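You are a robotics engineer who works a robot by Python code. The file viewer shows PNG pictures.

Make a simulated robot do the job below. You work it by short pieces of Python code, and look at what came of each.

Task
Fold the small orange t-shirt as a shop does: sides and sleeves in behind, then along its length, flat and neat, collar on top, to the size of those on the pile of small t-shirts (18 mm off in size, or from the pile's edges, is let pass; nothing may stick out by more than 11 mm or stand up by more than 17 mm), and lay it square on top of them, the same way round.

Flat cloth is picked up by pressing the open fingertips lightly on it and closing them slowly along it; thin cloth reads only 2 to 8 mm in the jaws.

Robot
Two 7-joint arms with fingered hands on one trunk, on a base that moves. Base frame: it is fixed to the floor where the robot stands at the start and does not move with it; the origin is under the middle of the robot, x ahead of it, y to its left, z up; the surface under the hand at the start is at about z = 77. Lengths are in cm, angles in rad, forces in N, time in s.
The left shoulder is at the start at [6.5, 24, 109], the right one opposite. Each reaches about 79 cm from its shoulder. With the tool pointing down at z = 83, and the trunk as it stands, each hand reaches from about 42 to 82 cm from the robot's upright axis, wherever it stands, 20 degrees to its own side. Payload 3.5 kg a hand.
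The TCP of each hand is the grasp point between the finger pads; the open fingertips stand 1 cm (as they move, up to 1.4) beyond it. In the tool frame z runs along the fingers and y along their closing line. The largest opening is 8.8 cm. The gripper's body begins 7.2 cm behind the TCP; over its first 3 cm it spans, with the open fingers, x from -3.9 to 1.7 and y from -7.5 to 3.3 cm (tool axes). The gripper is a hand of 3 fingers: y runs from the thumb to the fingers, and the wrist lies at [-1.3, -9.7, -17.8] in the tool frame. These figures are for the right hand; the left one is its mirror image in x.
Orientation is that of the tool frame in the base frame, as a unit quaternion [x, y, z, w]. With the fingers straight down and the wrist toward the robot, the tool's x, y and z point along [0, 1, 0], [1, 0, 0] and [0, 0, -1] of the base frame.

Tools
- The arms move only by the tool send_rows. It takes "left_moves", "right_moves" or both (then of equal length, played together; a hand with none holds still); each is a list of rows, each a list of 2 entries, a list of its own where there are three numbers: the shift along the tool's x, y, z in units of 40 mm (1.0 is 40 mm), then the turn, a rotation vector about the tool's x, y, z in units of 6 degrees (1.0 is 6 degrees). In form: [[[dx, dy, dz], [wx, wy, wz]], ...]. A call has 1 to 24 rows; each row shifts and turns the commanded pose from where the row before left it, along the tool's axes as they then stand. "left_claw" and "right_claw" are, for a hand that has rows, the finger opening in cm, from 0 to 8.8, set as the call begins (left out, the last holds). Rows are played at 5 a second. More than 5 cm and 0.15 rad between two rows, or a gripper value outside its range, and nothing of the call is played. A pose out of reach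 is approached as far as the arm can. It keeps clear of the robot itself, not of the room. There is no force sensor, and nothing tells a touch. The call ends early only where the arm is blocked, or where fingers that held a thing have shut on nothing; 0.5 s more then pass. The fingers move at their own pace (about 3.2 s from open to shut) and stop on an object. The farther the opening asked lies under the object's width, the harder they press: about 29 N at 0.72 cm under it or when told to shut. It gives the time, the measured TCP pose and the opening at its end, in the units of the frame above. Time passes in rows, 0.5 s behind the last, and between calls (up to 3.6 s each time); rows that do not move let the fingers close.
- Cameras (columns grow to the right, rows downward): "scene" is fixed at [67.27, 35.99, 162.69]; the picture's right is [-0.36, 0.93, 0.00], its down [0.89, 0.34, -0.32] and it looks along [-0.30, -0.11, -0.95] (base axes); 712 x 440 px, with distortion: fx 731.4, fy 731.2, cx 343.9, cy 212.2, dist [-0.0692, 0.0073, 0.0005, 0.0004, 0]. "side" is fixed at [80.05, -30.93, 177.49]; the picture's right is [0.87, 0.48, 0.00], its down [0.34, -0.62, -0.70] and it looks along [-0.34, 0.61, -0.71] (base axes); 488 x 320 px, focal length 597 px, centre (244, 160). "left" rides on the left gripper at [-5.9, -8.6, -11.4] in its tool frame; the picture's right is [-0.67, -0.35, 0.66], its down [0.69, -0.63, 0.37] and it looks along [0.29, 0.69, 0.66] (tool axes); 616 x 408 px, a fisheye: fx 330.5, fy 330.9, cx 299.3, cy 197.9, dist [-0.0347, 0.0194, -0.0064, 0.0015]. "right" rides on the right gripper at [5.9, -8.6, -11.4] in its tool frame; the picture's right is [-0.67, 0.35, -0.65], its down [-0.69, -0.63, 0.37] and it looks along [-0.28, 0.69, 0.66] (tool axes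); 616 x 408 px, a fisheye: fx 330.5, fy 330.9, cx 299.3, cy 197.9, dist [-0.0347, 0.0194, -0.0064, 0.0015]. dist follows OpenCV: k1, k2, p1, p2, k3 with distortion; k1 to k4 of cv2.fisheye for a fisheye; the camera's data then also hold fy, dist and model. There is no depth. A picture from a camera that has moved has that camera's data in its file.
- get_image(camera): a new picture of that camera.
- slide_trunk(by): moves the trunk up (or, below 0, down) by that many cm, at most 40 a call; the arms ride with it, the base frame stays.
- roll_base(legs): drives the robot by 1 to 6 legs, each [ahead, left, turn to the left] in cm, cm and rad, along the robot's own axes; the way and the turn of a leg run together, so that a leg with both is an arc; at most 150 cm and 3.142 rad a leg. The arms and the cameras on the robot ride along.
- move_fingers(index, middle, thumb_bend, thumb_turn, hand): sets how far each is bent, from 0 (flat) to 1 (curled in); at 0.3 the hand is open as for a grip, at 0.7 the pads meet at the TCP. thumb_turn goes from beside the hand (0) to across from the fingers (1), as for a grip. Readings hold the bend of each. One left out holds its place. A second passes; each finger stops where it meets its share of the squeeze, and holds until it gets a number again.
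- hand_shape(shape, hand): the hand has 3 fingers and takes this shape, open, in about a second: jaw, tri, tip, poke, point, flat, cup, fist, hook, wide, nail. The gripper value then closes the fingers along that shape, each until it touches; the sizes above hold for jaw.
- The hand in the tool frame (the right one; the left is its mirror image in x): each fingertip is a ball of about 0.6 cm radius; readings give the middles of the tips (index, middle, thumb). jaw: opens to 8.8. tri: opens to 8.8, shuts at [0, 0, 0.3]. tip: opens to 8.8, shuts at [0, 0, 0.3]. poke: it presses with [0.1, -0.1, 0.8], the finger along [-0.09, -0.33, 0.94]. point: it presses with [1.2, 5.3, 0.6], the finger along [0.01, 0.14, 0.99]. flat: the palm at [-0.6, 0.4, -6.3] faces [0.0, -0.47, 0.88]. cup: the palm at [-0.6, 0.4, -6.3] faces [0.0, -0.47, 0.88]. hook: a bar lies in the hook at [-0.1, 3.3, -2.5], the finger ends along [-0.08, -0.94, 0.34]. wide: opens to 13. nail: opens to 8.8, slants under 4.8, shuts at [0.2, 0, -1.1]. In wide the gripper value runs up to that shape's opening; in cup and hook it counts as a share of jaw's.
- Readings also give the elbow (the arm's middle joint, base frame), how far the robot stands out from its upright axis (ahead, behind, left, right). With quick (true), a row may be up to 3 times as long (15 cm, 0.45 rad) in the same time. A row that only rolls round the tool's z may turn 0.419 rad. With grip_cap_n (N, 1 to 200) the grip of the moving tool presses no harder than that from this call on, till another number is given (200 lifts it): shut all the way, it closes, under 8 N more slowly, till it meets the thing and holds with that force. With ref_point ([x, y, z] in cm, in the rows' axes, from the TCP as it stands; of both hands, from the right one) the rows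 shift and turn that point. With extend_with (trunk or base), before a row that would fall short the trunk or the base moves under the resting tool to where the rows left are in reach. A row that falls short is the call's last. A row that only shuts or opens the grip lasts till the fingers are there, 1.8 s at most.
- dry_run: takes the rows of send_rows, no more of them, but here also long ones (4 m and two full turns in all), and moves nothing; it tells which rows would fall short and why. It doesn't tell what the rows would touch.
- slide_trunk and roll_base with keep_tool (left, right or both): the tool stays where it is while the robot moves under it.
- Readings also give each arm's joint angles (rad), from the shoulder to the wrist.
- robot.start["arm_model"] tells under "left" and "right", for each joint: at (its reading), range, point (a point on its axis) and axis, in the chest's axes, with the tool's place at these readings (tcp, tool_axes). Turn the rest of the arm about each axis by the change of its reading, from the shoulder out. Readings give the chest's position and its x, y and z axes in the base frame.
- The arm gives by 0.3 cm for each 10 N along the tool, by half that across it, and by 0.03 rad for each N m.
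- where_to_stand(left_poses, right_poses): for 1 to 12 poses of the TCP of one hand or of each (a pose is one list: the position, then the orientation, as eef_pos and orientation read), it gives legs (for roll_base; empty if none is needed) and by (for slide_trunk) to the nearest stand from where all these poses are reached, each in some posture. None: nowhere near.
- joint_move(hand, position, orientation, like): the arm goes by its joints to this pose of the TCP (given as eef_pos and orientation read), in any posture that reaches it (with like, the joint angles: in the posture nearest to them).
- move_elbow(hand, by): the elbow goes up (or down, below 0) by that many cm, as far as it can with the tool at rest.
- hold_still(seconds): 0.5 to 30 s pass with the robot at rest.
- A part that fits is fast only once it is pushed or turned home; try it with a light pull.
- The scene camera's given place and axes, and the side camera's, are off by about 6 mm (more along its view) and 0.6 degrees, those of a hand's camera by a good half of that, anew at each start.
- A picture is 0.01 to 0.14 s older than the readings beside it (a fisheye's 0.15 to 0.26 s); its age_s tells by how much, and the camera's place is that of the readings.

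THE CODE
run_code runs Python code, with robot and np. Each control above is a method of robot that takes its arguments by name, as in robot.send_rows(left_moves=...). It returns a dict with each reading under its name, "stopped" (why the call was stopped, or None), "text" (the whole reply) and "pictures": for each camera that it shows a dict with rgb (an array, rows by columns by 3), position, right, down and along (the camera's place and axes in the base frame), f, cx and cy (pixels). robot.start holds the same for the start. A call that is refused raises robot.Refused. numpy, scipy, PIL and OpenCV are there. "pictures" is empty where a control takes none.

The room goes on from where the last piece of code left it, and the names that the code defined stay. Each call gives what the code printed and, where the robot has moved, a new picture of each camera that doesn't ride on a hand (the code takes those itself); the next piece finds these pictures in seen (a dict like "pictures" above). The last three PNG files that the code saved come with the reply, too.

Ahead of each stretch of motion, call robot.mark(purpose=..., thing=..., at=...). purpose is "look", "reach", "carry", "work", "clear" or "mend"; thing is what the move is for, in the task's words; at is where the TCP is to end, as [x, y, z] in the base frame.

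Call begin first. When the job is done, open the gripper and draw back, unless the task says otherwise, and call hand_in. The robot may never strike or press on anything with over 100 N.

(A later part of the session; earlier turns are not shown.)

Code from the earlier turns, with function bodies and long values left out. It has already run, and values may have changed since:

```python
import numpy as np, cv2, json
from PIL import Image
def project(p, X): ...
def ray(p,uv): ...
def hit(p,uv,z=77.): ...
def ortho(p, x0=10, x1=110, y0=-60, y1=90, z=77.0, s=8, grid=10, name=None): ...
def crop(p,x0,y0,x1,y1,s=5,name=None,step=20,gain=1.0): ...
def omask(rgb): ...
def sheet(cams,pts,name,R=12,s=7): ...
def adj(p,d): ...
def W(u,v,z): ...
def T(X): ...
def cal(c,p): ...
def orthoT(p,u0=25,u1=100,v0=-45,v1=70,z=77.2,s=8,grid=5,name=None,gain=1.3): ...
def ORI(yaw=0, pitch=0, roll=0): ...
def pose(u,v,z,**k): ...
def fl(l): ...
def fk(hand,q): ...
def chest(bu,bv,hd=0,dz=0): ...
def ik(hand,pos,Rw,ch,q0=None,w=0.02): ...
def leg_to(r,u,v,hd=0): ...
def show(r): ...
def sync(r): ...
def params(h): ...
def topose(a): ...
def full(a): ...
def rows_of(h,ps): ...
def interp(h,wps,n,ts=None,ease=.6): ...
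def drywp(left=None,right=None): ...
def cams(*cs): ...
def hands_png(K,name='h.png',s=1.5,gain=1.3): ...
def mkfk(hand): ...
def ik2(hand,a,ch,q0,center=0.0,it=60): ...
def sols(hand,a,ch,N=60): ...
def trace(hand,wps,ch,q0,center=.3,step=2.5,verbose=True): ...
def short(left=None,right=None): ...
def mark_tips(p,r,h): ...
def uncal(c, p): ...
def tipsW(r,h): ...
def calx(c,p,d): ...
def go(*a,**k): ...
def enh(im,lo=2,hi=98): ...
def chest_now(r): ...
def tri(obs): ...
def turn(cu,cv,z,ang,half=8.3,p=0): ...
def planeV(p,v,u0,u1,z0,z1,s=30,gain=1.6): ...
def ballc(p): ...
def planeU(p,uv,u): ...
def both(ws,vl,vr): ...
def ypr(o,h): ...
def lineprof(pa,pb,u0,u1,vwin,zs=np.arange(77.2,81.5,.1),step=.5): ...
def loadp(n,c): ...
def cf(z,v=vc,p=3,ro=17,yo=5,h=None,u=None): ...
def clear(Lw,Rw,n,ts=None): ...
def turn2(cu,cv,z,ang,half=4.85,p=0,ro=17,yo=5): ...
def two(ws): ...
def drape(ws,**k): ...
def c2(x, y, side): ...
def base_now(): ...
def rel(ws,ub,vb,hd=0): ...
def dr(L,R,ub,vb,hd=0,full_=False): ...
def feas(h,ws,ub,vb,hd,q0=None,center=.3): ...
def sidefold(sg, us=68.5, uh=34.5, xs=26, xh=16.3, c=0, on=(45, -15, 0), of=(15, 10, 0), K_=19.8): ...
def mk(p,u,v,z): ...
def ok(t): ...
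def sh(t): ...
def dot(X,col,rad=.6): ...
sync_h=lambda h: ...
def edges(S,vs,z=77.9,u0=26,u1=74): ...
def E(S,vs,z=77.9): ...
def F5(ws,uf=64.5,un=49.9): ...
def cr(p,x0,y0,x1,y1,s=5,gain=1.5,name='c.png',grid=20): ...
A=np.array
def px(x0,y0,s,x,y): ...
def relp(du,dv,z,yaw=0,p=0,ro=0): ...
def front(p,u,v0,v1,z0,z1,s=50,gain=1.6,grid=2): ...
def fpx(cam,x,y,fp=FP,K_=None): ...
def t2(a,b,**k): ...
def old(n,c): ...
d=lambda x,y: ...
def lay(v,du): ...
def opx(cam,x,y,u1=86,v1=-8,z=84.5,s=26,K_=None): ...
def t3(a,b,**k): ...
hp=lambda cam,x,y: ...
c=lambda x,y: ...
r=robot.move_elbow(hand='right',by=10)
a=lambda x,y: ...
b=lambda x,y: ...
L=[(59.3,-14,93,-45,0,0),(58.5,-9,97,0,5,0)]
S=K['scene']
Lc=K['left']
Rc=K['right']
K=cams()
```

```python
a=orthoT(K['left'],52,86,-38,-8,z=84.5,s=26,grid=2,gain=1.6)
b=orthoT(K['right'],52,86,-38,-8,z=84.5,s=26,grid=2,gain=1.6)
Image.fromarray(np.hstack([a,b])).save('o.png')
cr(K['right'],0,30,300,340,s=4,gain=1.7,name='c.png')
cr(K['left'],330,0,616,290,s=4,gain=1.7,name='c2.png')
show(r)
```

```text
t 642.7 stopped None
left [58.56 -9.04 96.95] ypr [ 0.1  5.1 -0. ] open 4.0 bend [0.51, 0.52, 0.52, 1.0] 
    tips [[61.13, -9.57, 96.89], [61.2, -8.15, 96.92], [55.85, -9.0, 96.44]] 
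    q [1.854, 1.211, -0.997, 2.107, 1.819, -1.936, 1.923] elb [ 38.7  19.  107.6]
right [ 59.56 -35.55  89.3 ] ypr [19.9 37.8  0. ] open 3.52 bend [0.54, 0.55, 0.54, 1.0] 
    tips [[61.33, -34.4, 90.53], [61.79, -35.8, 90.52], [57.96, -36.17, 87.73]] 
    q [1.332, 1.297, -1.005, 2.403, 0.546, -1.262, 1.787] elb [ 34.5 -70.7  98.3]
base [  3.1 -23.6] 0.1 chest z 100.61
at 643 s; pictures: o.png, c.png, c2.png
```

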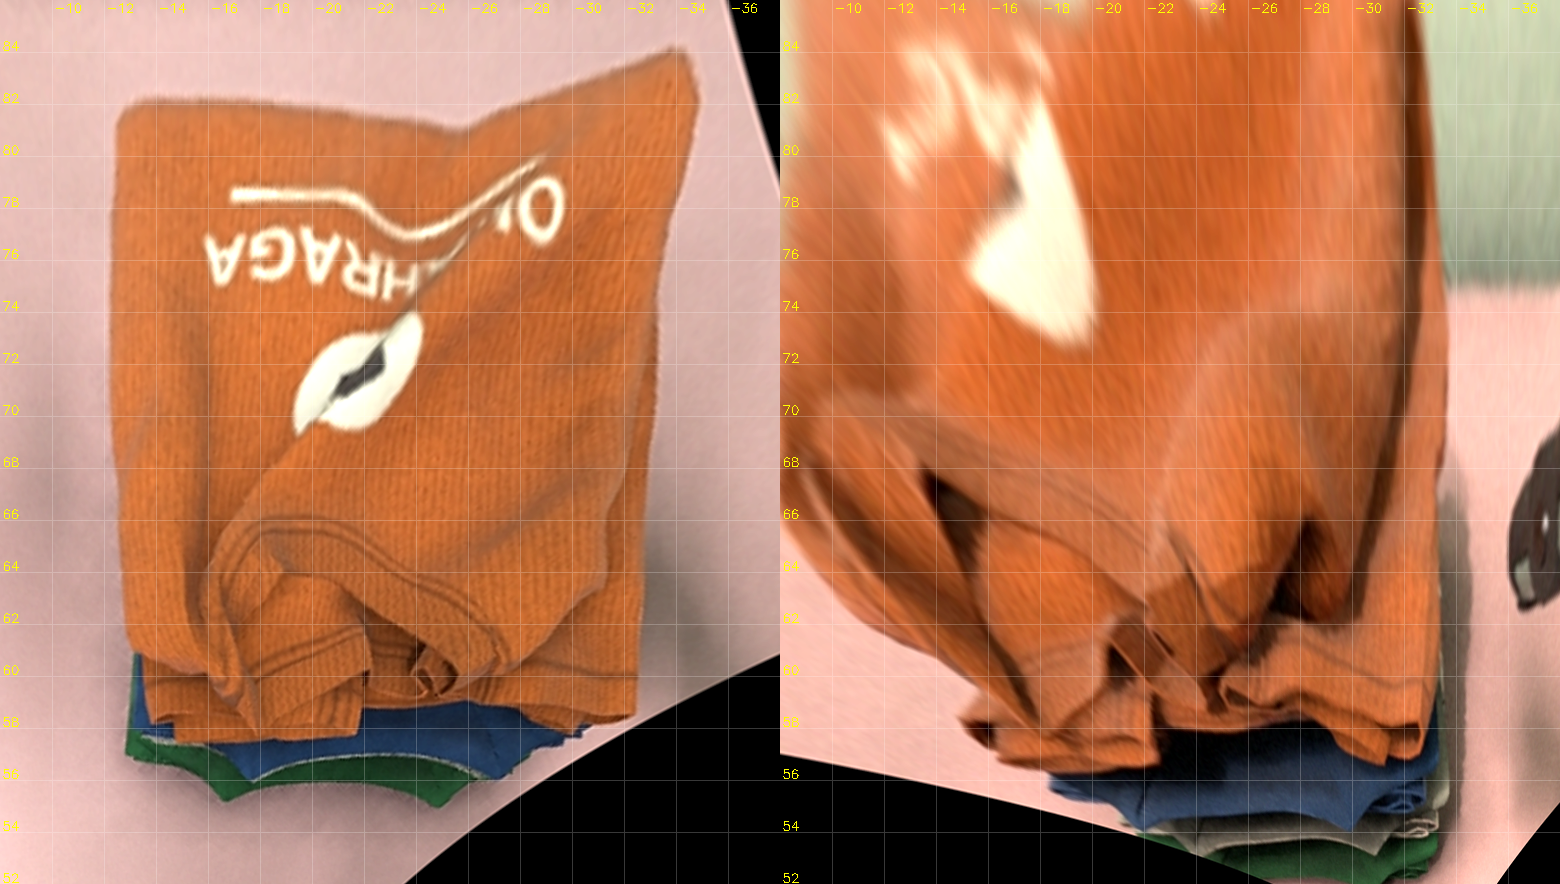

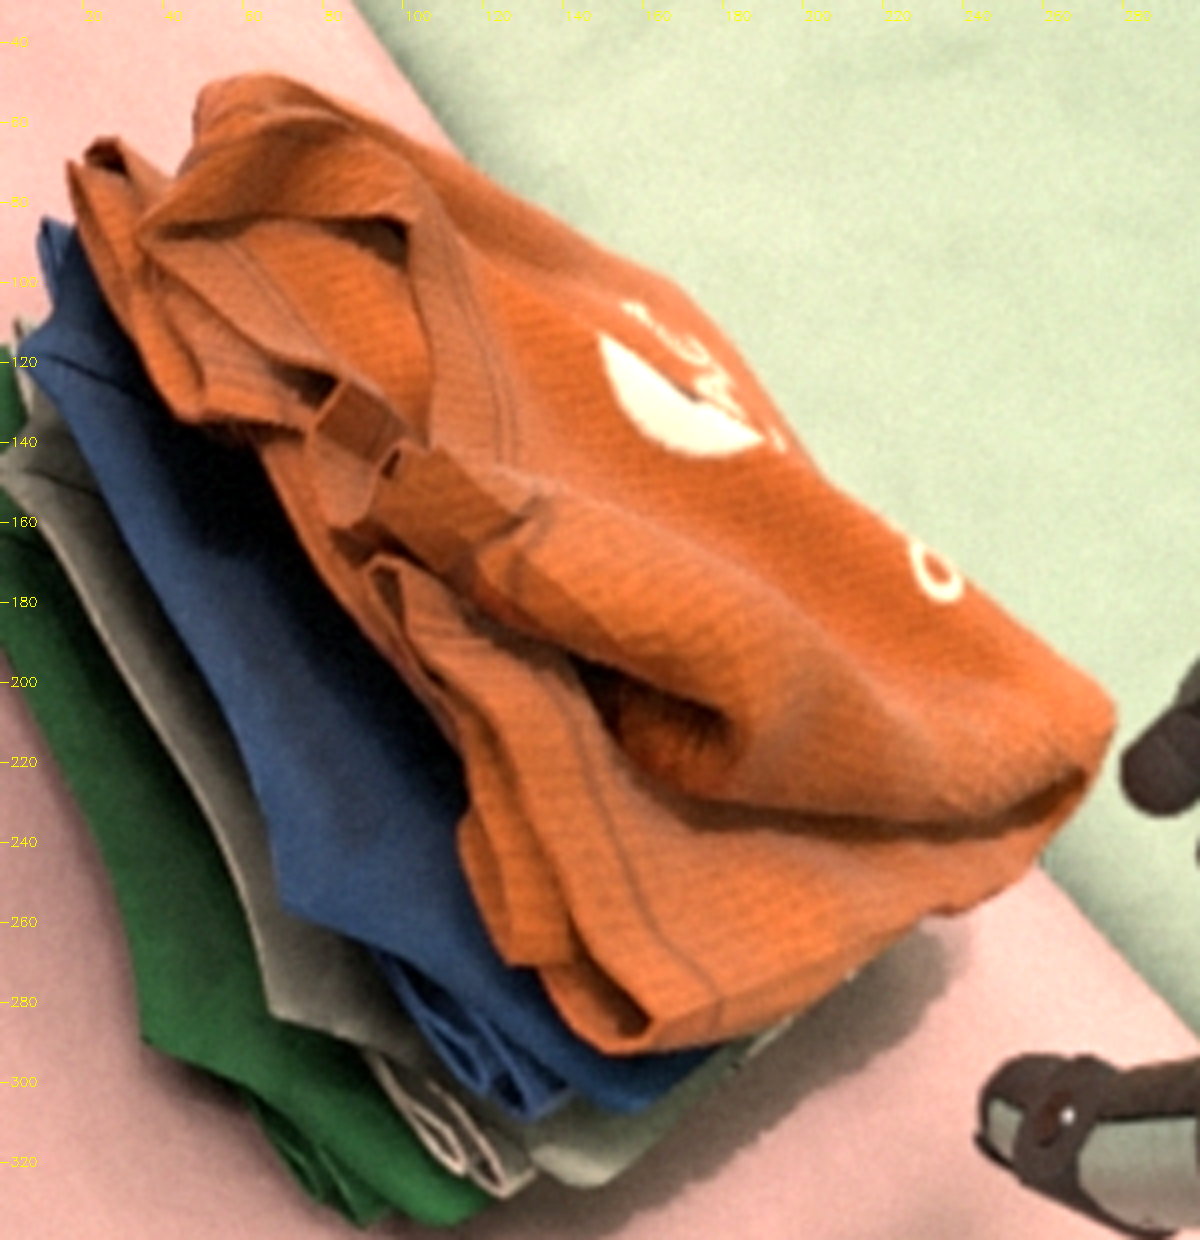

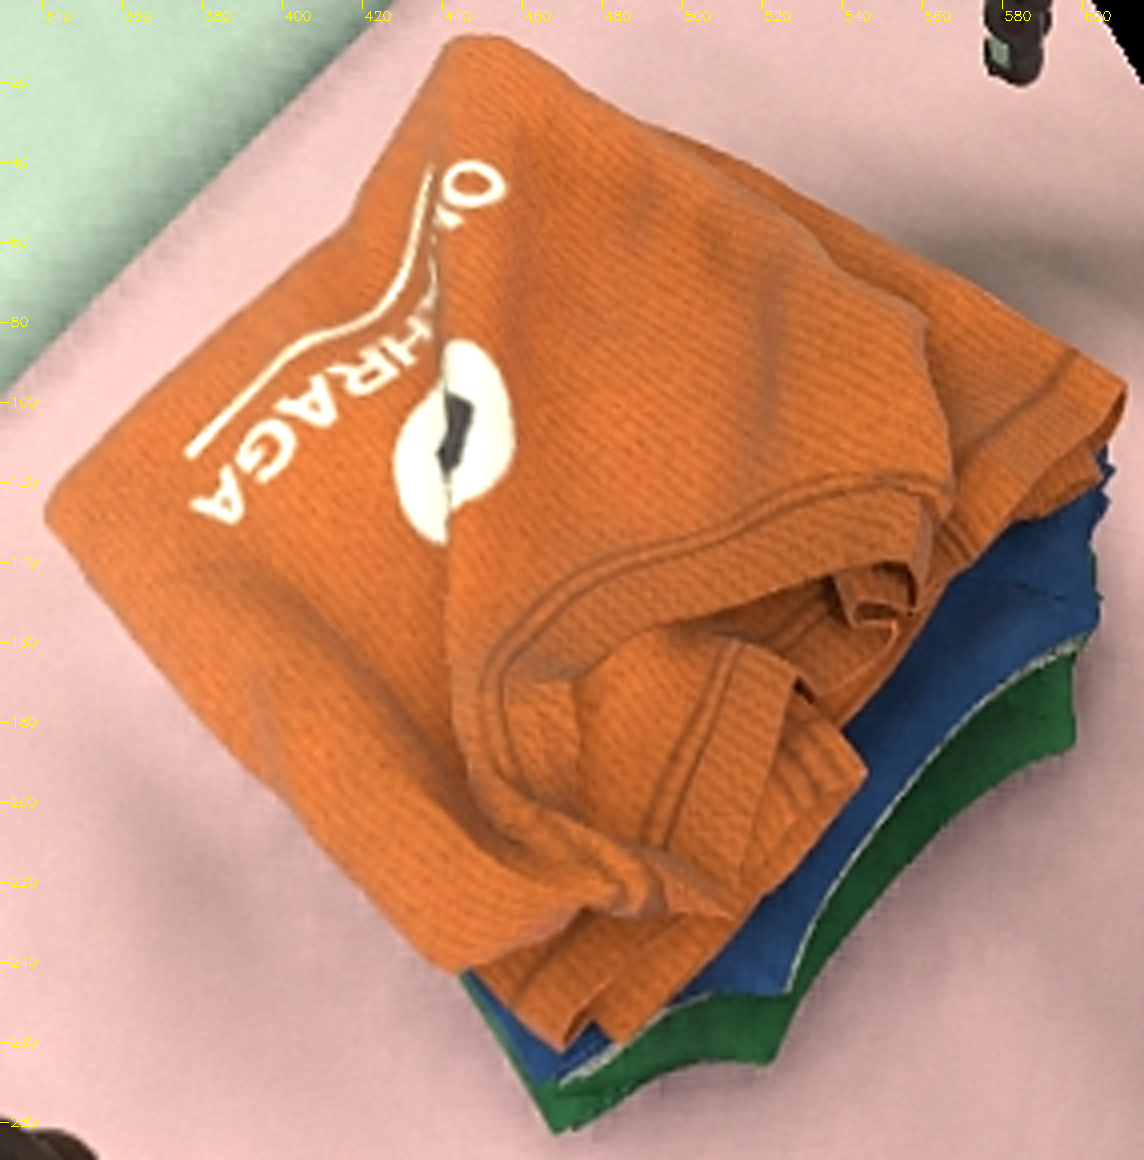

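```python
R_=lambda x,y:(K['right'],px(0,30,4,x,y))
L_=lambda x,y:(K['left'],px(330,0,4,x,y))
for n,a,b in [('seam end/collar stitch',R_(520,535),L_(940,495)),('right tip',R_(440,450),L_(912,565)),('corner',R_(740,720),L_(925,320)),('hem corner R',R_(650,1035),L_(1127,385)),('fold corner R',R_(1110,720),L_(470,38)),('O',R_(935,568),L_(473,187)),('left tip',R_(142,240),L_(735,915)),('neck kink',R_(408,218),L_(575,680)),('back collar peak',R_(345,378),L_(797,680)),('hem kink',R_(200,420),L_(865,772))]:
    print(n,tri([a,b]))
def hit(o,z):
    d=ray(o[0],o[1])[0]; p=o[0]['position']; return np.round(T(p+d*(z-p[2])/d[2]),2)
for n,xy in [('rim a',(480,600)),('rim b',(570,655)),('rim c',(650,685)),('rim d',(725,712)),('flap e',(620,720)),('flap f',(660,775)),('flap g',(730,790))]:
    print(n,[hit(R_(*xy),z).tolist() for z in (84.5,85.5,86.5)])
print(T(K['right']['position']),T(K['left']['position']))
# draw left-camera outline rays into the right picture
im=cr(K['right'],60,110,240,290,s=7,gain=2.2,name='c.png')
for i,xy in enumerate([(950,490),(945,440),(935,400),(925,360),(925,320),(880,290)]):
    o=L_(*xy); pts=[]
    for z in np.arange(84,88.1,1):
        q=project(K['right'],W(*hit(o,z))); q=((q-[60,110]+.5)*7).astype(int); pts.append(q)
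        cv2.circle(im,tuple(int(t) for t in q),3,(0,255,255),-1)
        if i in(0,4): cv2.putText(im,f'{z:g}',(int(q[0])+3,int(q[1])),0,.45,(255,255,255),1)
    print(i,hit(o,85),hit(o,87))
Image.fromarray(im).save('c.png')
```

```text
seam end/collar stitch (array([ 59.52, -26.43,  86.41]), [1.0, 0.8])
right tip (array([ 59.05, -24.84,  86.38]), [0.7, 0.6])
corner (array([ 62.18, -29.77,  86.33]), [1.5, 1.1])
hem corner R (array([ 58.6 , -32.61,  84.13]), [1.4, 0.9])
fold corner R (array([ 79.08, -32.02,  87.38]), [0.0, 0.0])
O (array([ 74.15, -27.04,  87.49]), [0.6, 0.6])
left tip (array([ 57.84, -17.99,  84.4 ]), [0.8, 0.8])
neck kink (array([ 62.47, -18.6 ,  86.73]), [0.9, 0.9])
back collar peak (array([ 59.85, -21.93,  85.3 ]), [0.8, 0.7])
hem kink (array([ 57.94, -21.77,  83.97]), [1.2, 1.1])
rim a [[61.18, -25.71, 84.5], [59.33, -26.74, 85.5], [57.48, -27.76, 86.5]]
rim b [[62.59, -26.84, 84.5], [60.58, -27.73, 85.5], [58.56, -28.63, 86.5]]
rim c [[64.35, -27.53, 84.5], [62.13, -28.35, 85.5], [59.91, -29.16, 86.5]]
rim d [[66.21, -28.25, 84.5], [63.78, -28.99, 85.5], [61.35, -29.72, 86.5]]
flap e [[62.64, -28.18, 84.5], [60.62, -28.92, 85.5], [58.59, -29.66, 86.5]]
flap f [[62.57, -29.28, 84.5], [60.56, -29.89, 85.5], [58.55, -30.5, 86.5]]
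flap g [[64.26, -29.8, 84.5], [62.05, -30.36, 85.5], [59.85, -30.91, 86.5]]
[ 45.08565804 -34.60567182  93.1864063 ] [ 48.53269435 -14.86937976 107.80226929]
0 [ 60.08 -27.37  85.  ] [ 59.07 -26.27  87.  ]
1 [ 60.89 -28.32  85.  ] [ 59.81 -27.14  87.  ]
2 [ 61.67 -29.05  85.  ] [ 60.52 -27.81  87.  ]
3 [ 62.47 -29.83  85.  ] [ 61.25 -28.52  87.  ]
4 [ 63.11 -30.79  85.  ] [ 61.83 -29.4   87.  ]
5 [ 64.54 -30.95  85.  ] [ 63.13 -29.54  87.  ]
at 643 s; pictures: c.png
```

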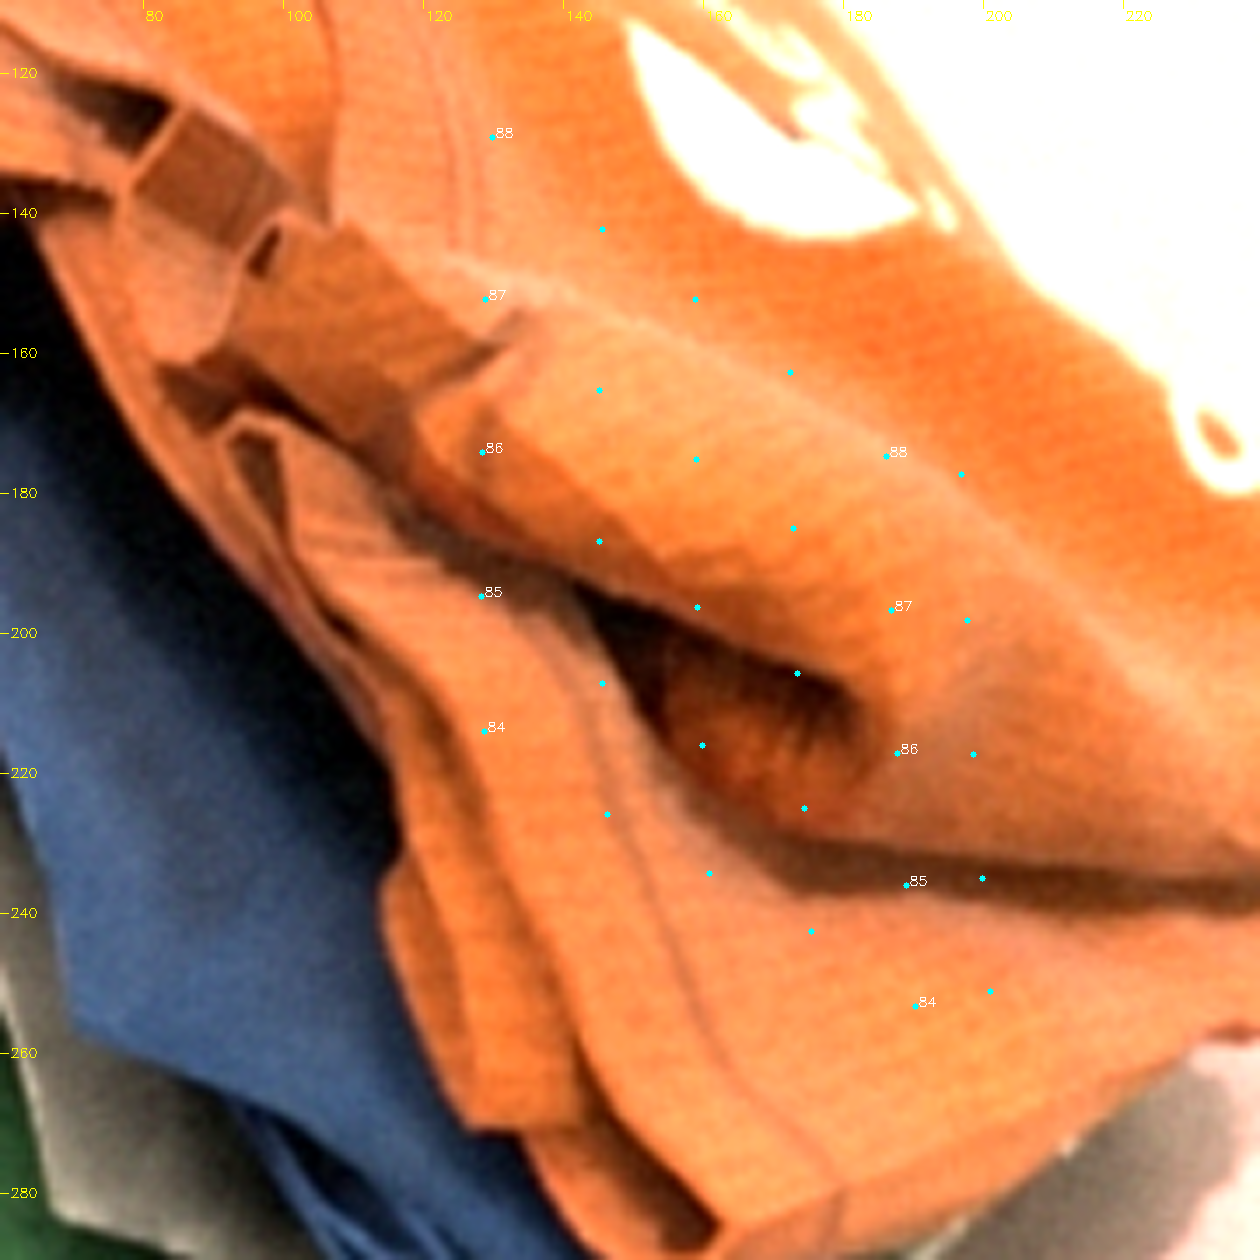

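```python
def fromthumb(u,v,z,yaw,pitch,op):
    y=np.radians(yaw); p=np.radians(pitch)
    f=A([np.cos(y),np.sin(y),0]); ya=f*np.cos(p)+A([0,0,np.sin(p)]); za=f*np.sin(p)-A([0,0,np.cos(p)])
    t=A([u,v,z])+ya*(op/2+.56)-za*.18
    return (t[0],t[1],t[2],yaw,pitch,0)
w1=fromthumb(57.3,-31.0,86.6,20,46,4.4); w2=fromthumb(59.6,-29.05,85.45,20,50,4.4); w3=fromthumb(62.3,-28.1,85.25,20,50,4.4)
print(np.round([w1,w2,w3],2))
print(short(None,[w1,w2,w3,(60.5,-31,87.5,10,50,0),(60,-31,86,10,50,0),(56.5,-32,88,10,45,0)]))
mk('mend',*w2[:3])
r=robot.hand_shape(shape='jaw',hand='right')
go(None,[w1,w2],n=11,right_claw=4.4)
K=cams('left','right'); hands_png(K,'h.png',gain=1.6)
cr(K['right'],230,120,480,370,s=4,gain=1.9,name='c.png')
```

```text
[[ 58.98 -30.39  88.71  20.    46.     0.  ]
 [ 61.14 -28.49  87.68  20.    50.     0.  ]
 [ 63.84 -27.54  87.48  20.    50.     0.  ]]
every row is in reach
t 646.3 stopped None
left [58.58 -8.95 96.99] ypr [ 0.1  5.  -0. ] open 4.0 bend [0.51, 0.52, 0.52, 1.0] 
    tips [[61.15, -9.48, 96.92], [61.22, -8.06, 96.95], [55.87, -8.92, 96.48]] 
    q [1.855, 1.213, -0.995, 2.105, 1.82, -1.936, 1.92] elb [ 38.7  19.1 107.6]
right [ 61.18 -28.51  87.67] ypr [20.3 50.  -0.2] open 4.28 bend [0.5, 0.5, 0.51, 1.0] 
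    tips [[62.93, -27.37, 89.65], [63.36, -28.63, 89.52], [59.68, -29.09, 85.29]] 
    q [1.278, 0.979, -1.1, 2.279, 0.148, -1.398, 1.89] elb [ 38.6 -65.   91.4]
base [  3.1 -23.6] 0.1 chest z 100.57
  err right [ 0.05 -0.02 -0.01]
at 646 s; pictures: scene, side, h.png, c.png
```

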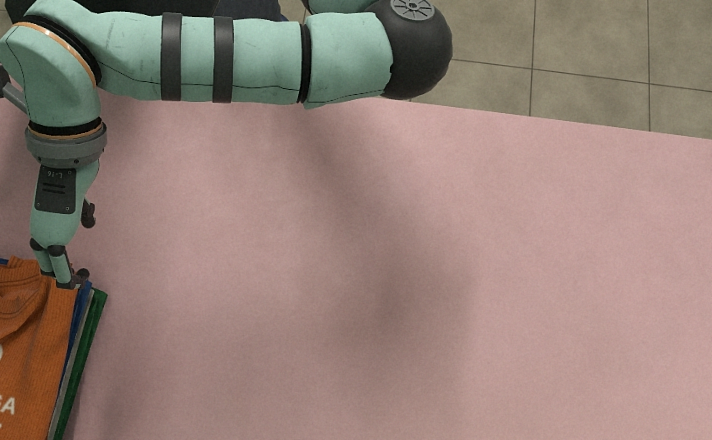

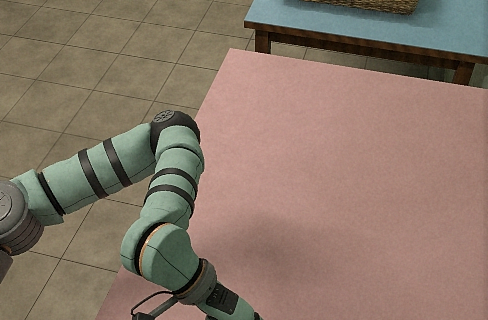

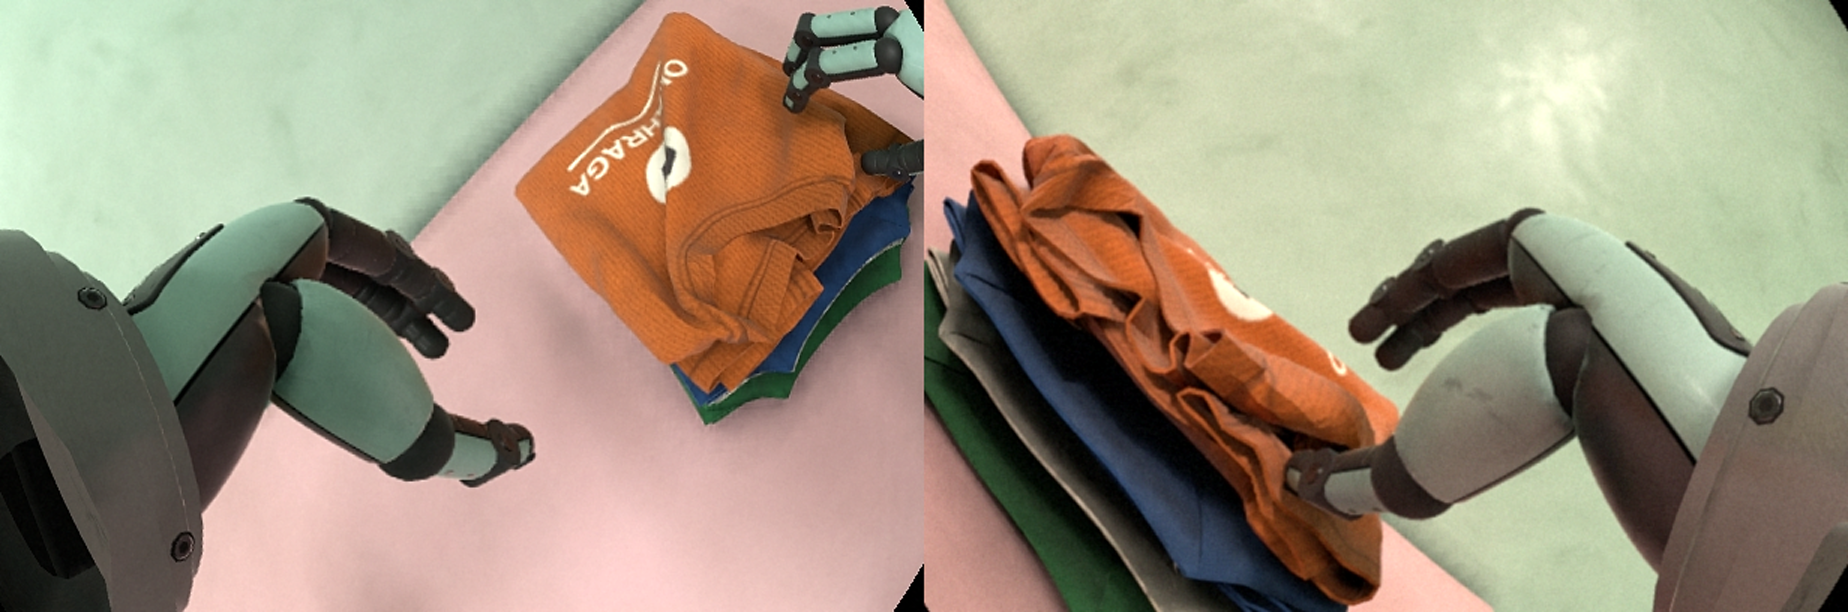

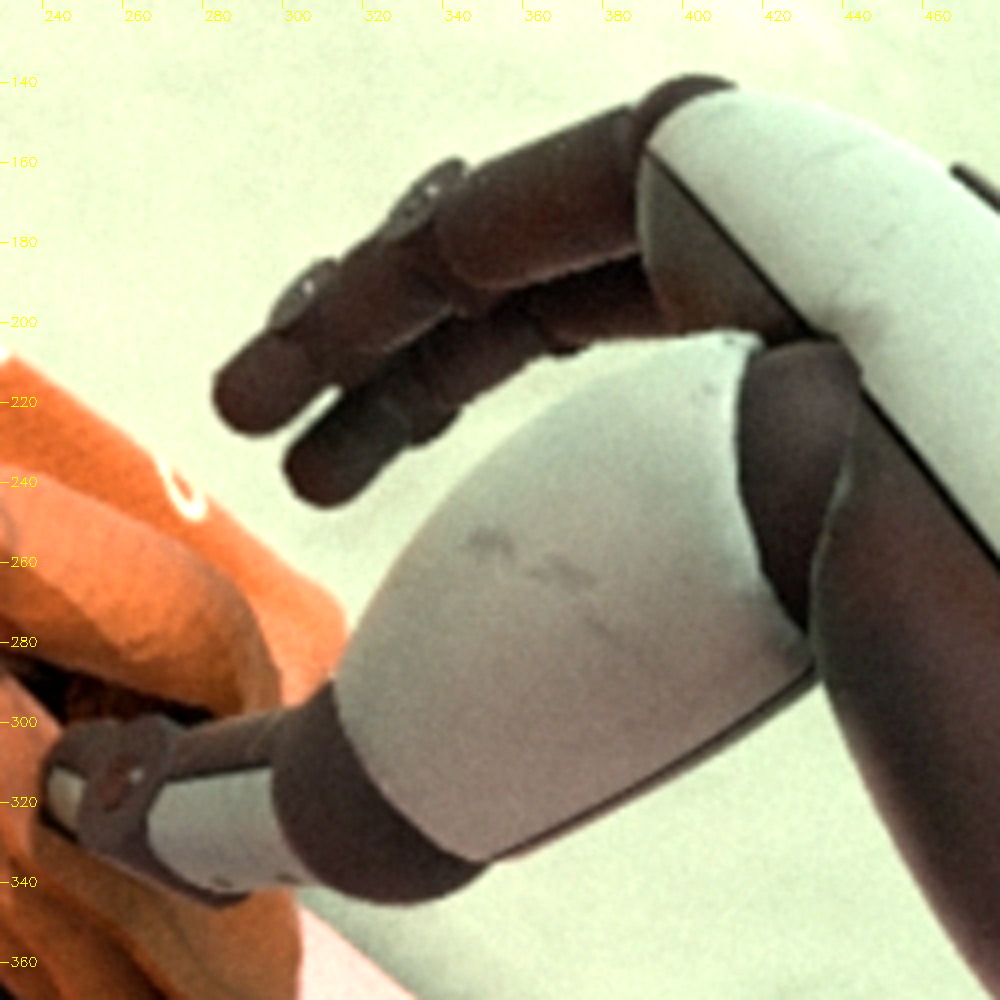

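```python
x0,y0,s=170,200,7
im=cr(K['right'],x0,y0,330,350,s=s,gain=2.4,name='c.png')
for P,c in [((59.68,-29.09,85.29),(255,255,255)),((61.0,-28.55,85.2),(0,255,255)),((62.3,-28.1,85.1),(0,255,0))]:
    q=(project(K['right'],W(*P))-[x0,y0]+.5)*s; d=np.linalg.norm(W(*P)-K['right']['position'])
    cv2.circle(im,tuple(int(t) for t in q),int(.6/d*330*s),c,1)
im2=cr(K['left'],500,40,616,190,s=s,gain=2.0,name='c2.png')
for P,c in [((59.68,-29.09,85.29),(255,255,255)),((61.0,-28.55,85.2),(0,255,255)),((62.3,-28.1,85.1),(0,255,0))]:
    q=(project(K['left'],W(*P))-[500,40]+.5)*s; d=np.linalg.norm(W(*P)-K['left']['position'])
    cv2.circle(im2,tuple(int(t) for t in q),int(.6/d*330*s),c,1)
Image.fromarray(np.hstack([im,im2])).save('c.png'); print(T(K['right']['position']))
```

```text
[ 46.21090469 -27.79174009  88.63782387]
at 646 s; pictures: c2.png, c.png
```

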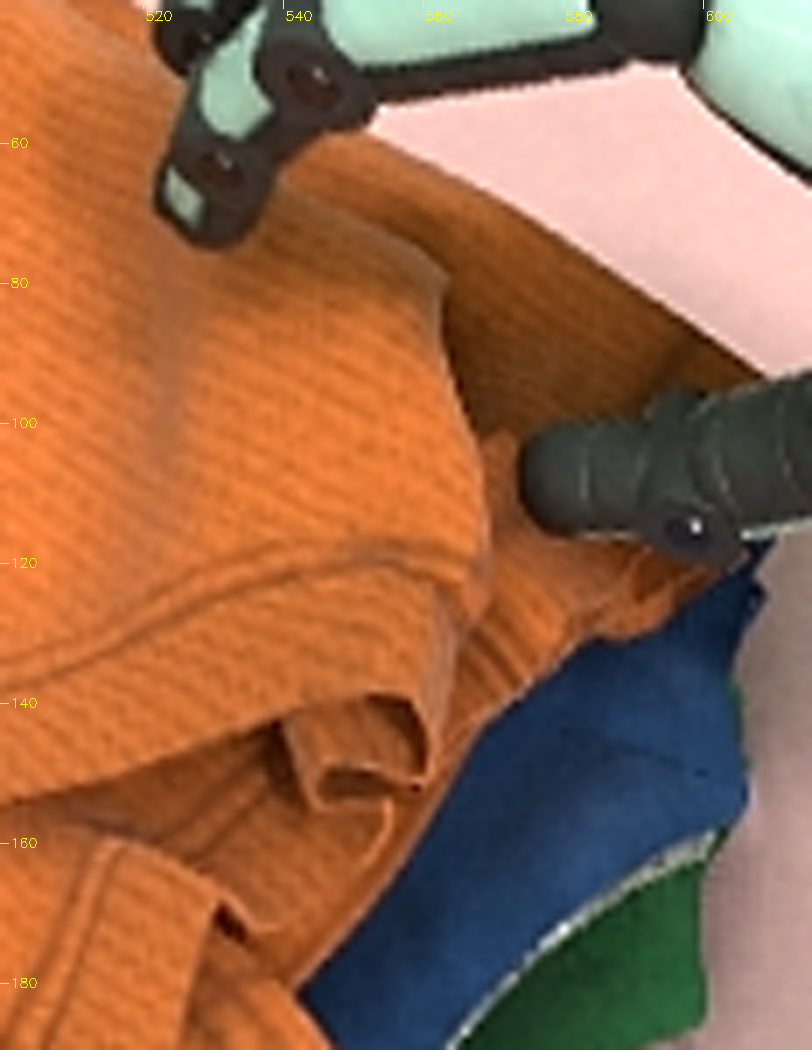

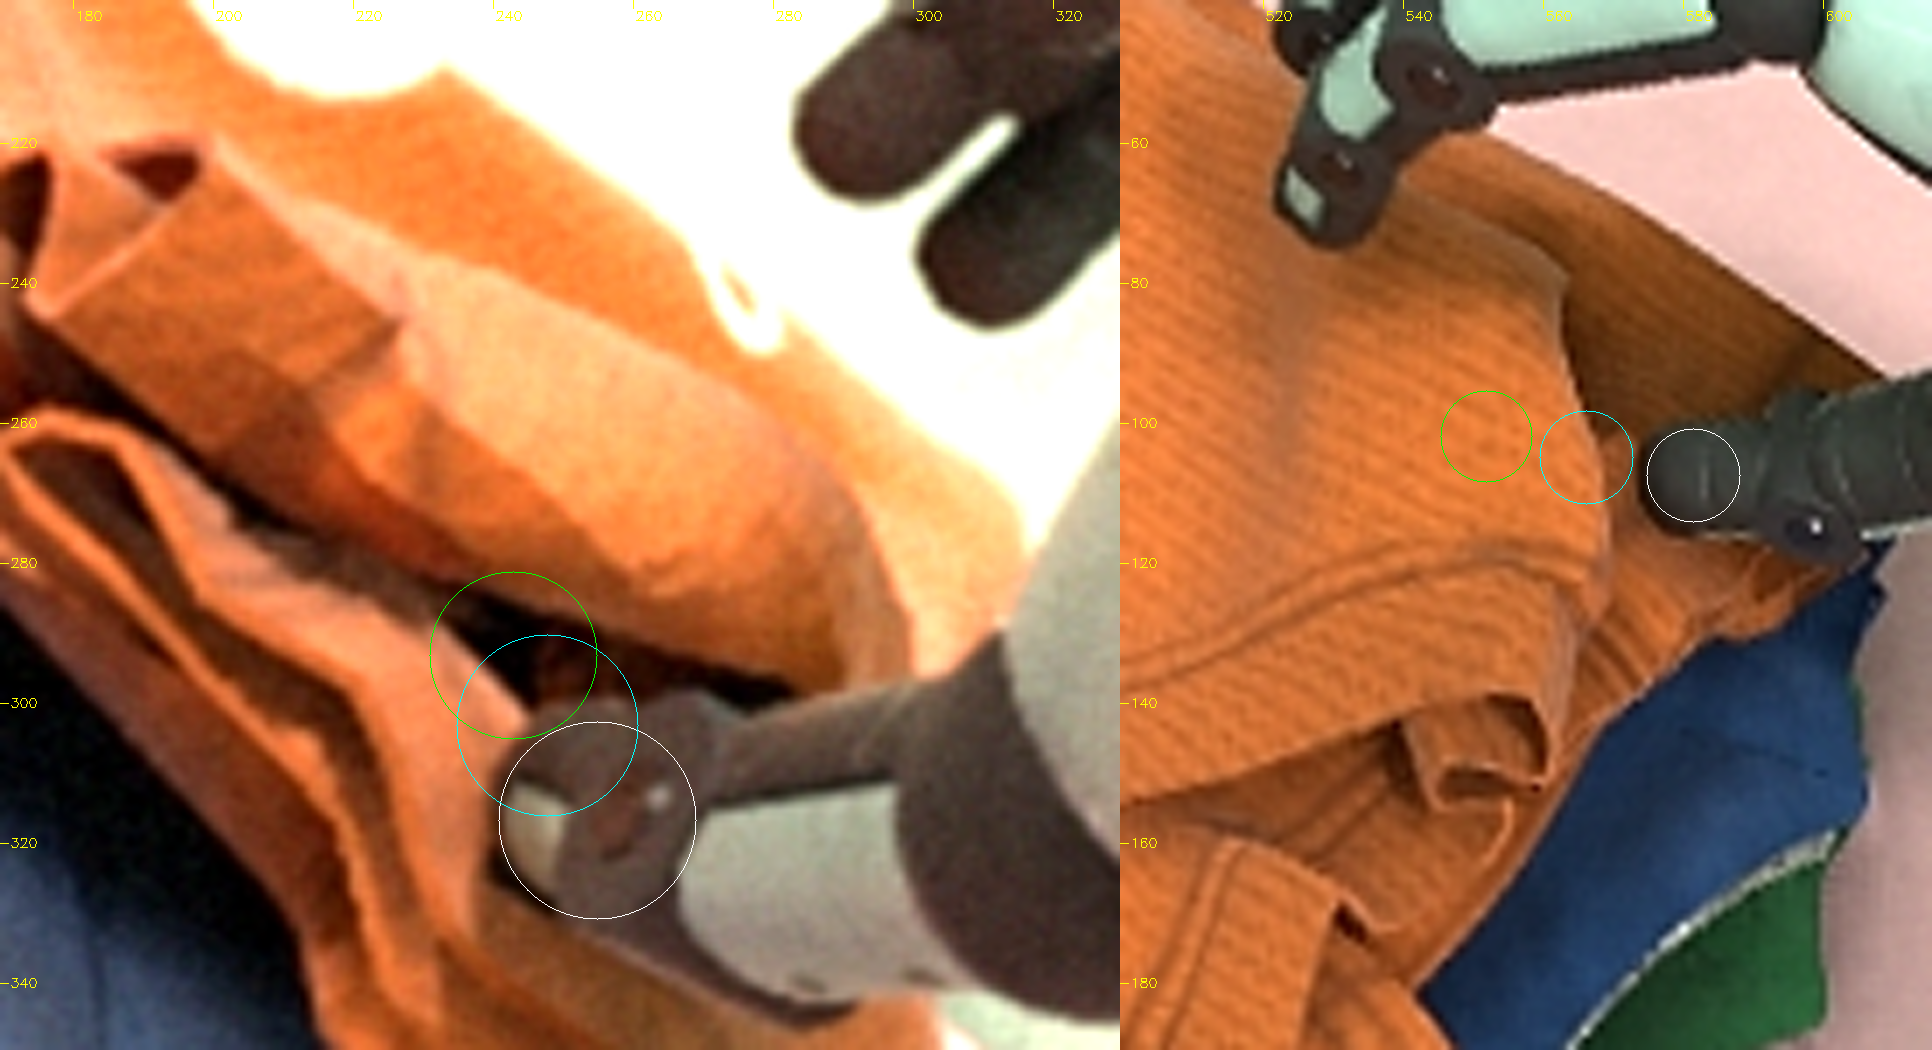

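```python
w1=fromthumb(60.95,-28.9,85.4,20,50,4.4); w2=fromthumb(62.35,-28.45,85.4,20,50,4.4)
mk('mend',*w2[:3])
go(None,[w1,w2],n=6)
K=cams('left','right')
im=cr(K['right'],150,200,330,350,s=6,gain=2.2); im2=cr(K['left'],470,30,616,180,s=6,gain=2.0)
Image.fromarray(np.hstack([im,im2])).save('c.png')
```

```text
t 647.8 stopped None
left [58.58 -8.95 96.97] ypr [ 0.1  5.  -0. ] open 4.0 bend [0.51, 0.52, 0.52, 1.0] 
    tips [[61.15, -9.48, 96.9], [61.22, -8.06, 96.93], [55.87, -8.92, 96.46]] 
    q [1.855, 1.213, -0.995, 2.105, 1.82, -1.936, 1.92] elb [ 38.7  19.1 107.6]
right [ 63.91 -27.9   87.61] ypr [20.4 50.1 -0.2] open 4.28 bend [0.5, 0.5, 0.51, 1.0] 
    tips [[65.65, -26.76, 89.59], [66.08, -28.01, 89.46], [62.41, -28.48, 85.23]] 
    q [1.311, 0.949, -1.098, 2.173, 0.138, -1.314, 1.864] elb [ 39.4 -64.1  91.6]
base [  3.1 -23.6] 0.1 chest z 100.57
  err right [ 0.03 -0.01 -0.02]
at 649 s; pictures: scene, side, c.png
```

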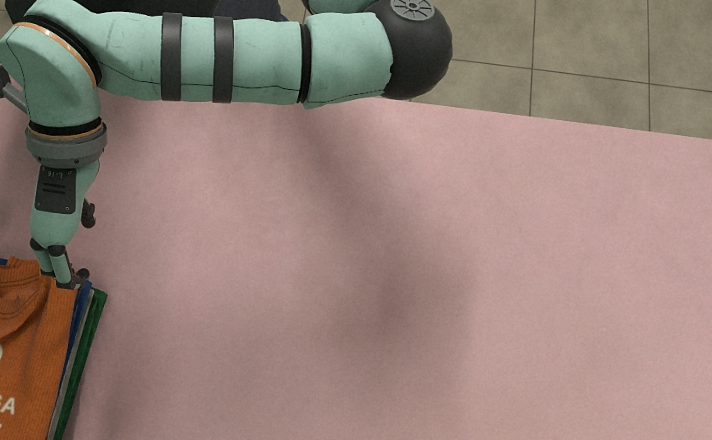

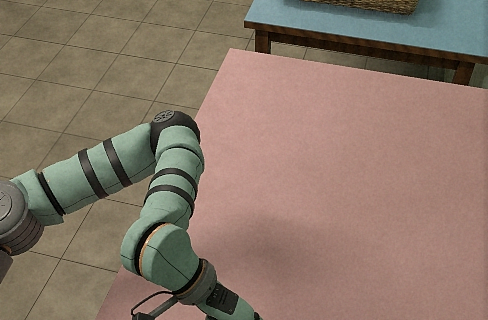

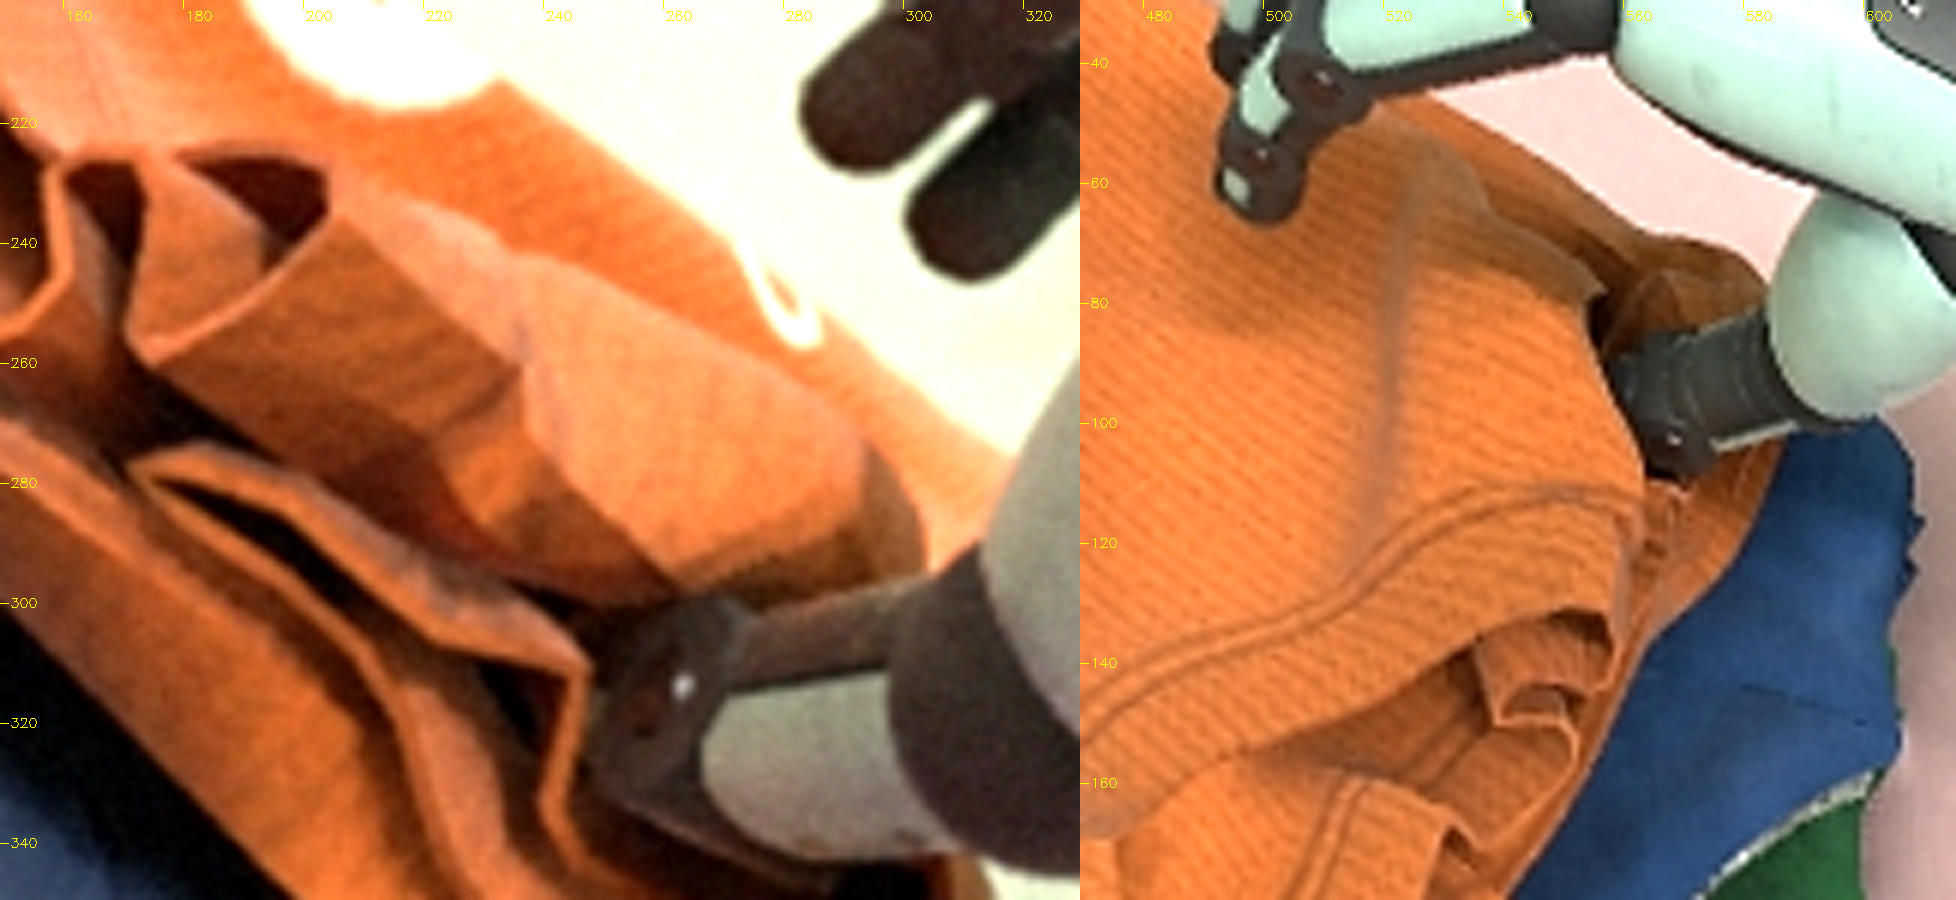

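```python
mk('mend',62.7,-28.35,86.25)
go(None,[(62.7,-28.35,86.25,20,50,0)],n=8,ease=0,hold=2,right_claw=0)
K=cams('left','right')
im=cr(K['right'],100,170,330,400,s=4,gain=2.2); im2=cr(K['left'],386,0,616,230,s=4,gain=1.8)
Image.fromarray(np.hstack([im,im2])).save('c.png')
```

```text
t 650.8 stopped None
left [58.57 -8.95 96.97] ypr [ 0.1  5.  -0. ] open 4.0 bend [0.51, 0.52, 0.52, 1.0] 
    tips [[61.15, -9.48, 96.9], [61.21, -8.06, 96.93], [55.86, -8.91, 96.46]] 
    q [1.861, 1.215, -0.993, 2.105, 1.826, -1.939, 1.922] elb [ 38.7  19.1 107.5]
right [ 62.71 -28.34  86.28] ypr [20.4 50.1 -0.2] open 0.0 bend [0.7, 0.7, 0.7, 1.0] 
    tips [[62.97, -27.71, 86.36], [63.68, -29.2, 86.25], [62.31, -28.4, 85.37]] 
    q [1.279, 0.963, -1.122, 2.211, 0.096, -1.339, 1.897] elb [ 38.9 -64.7  90.9]
base [  3.1 -23.6] 0.1 chest z 100.44
  err right [0.01 0.01 0.03]
at 651 s; pictures: scene, side, c.png
```

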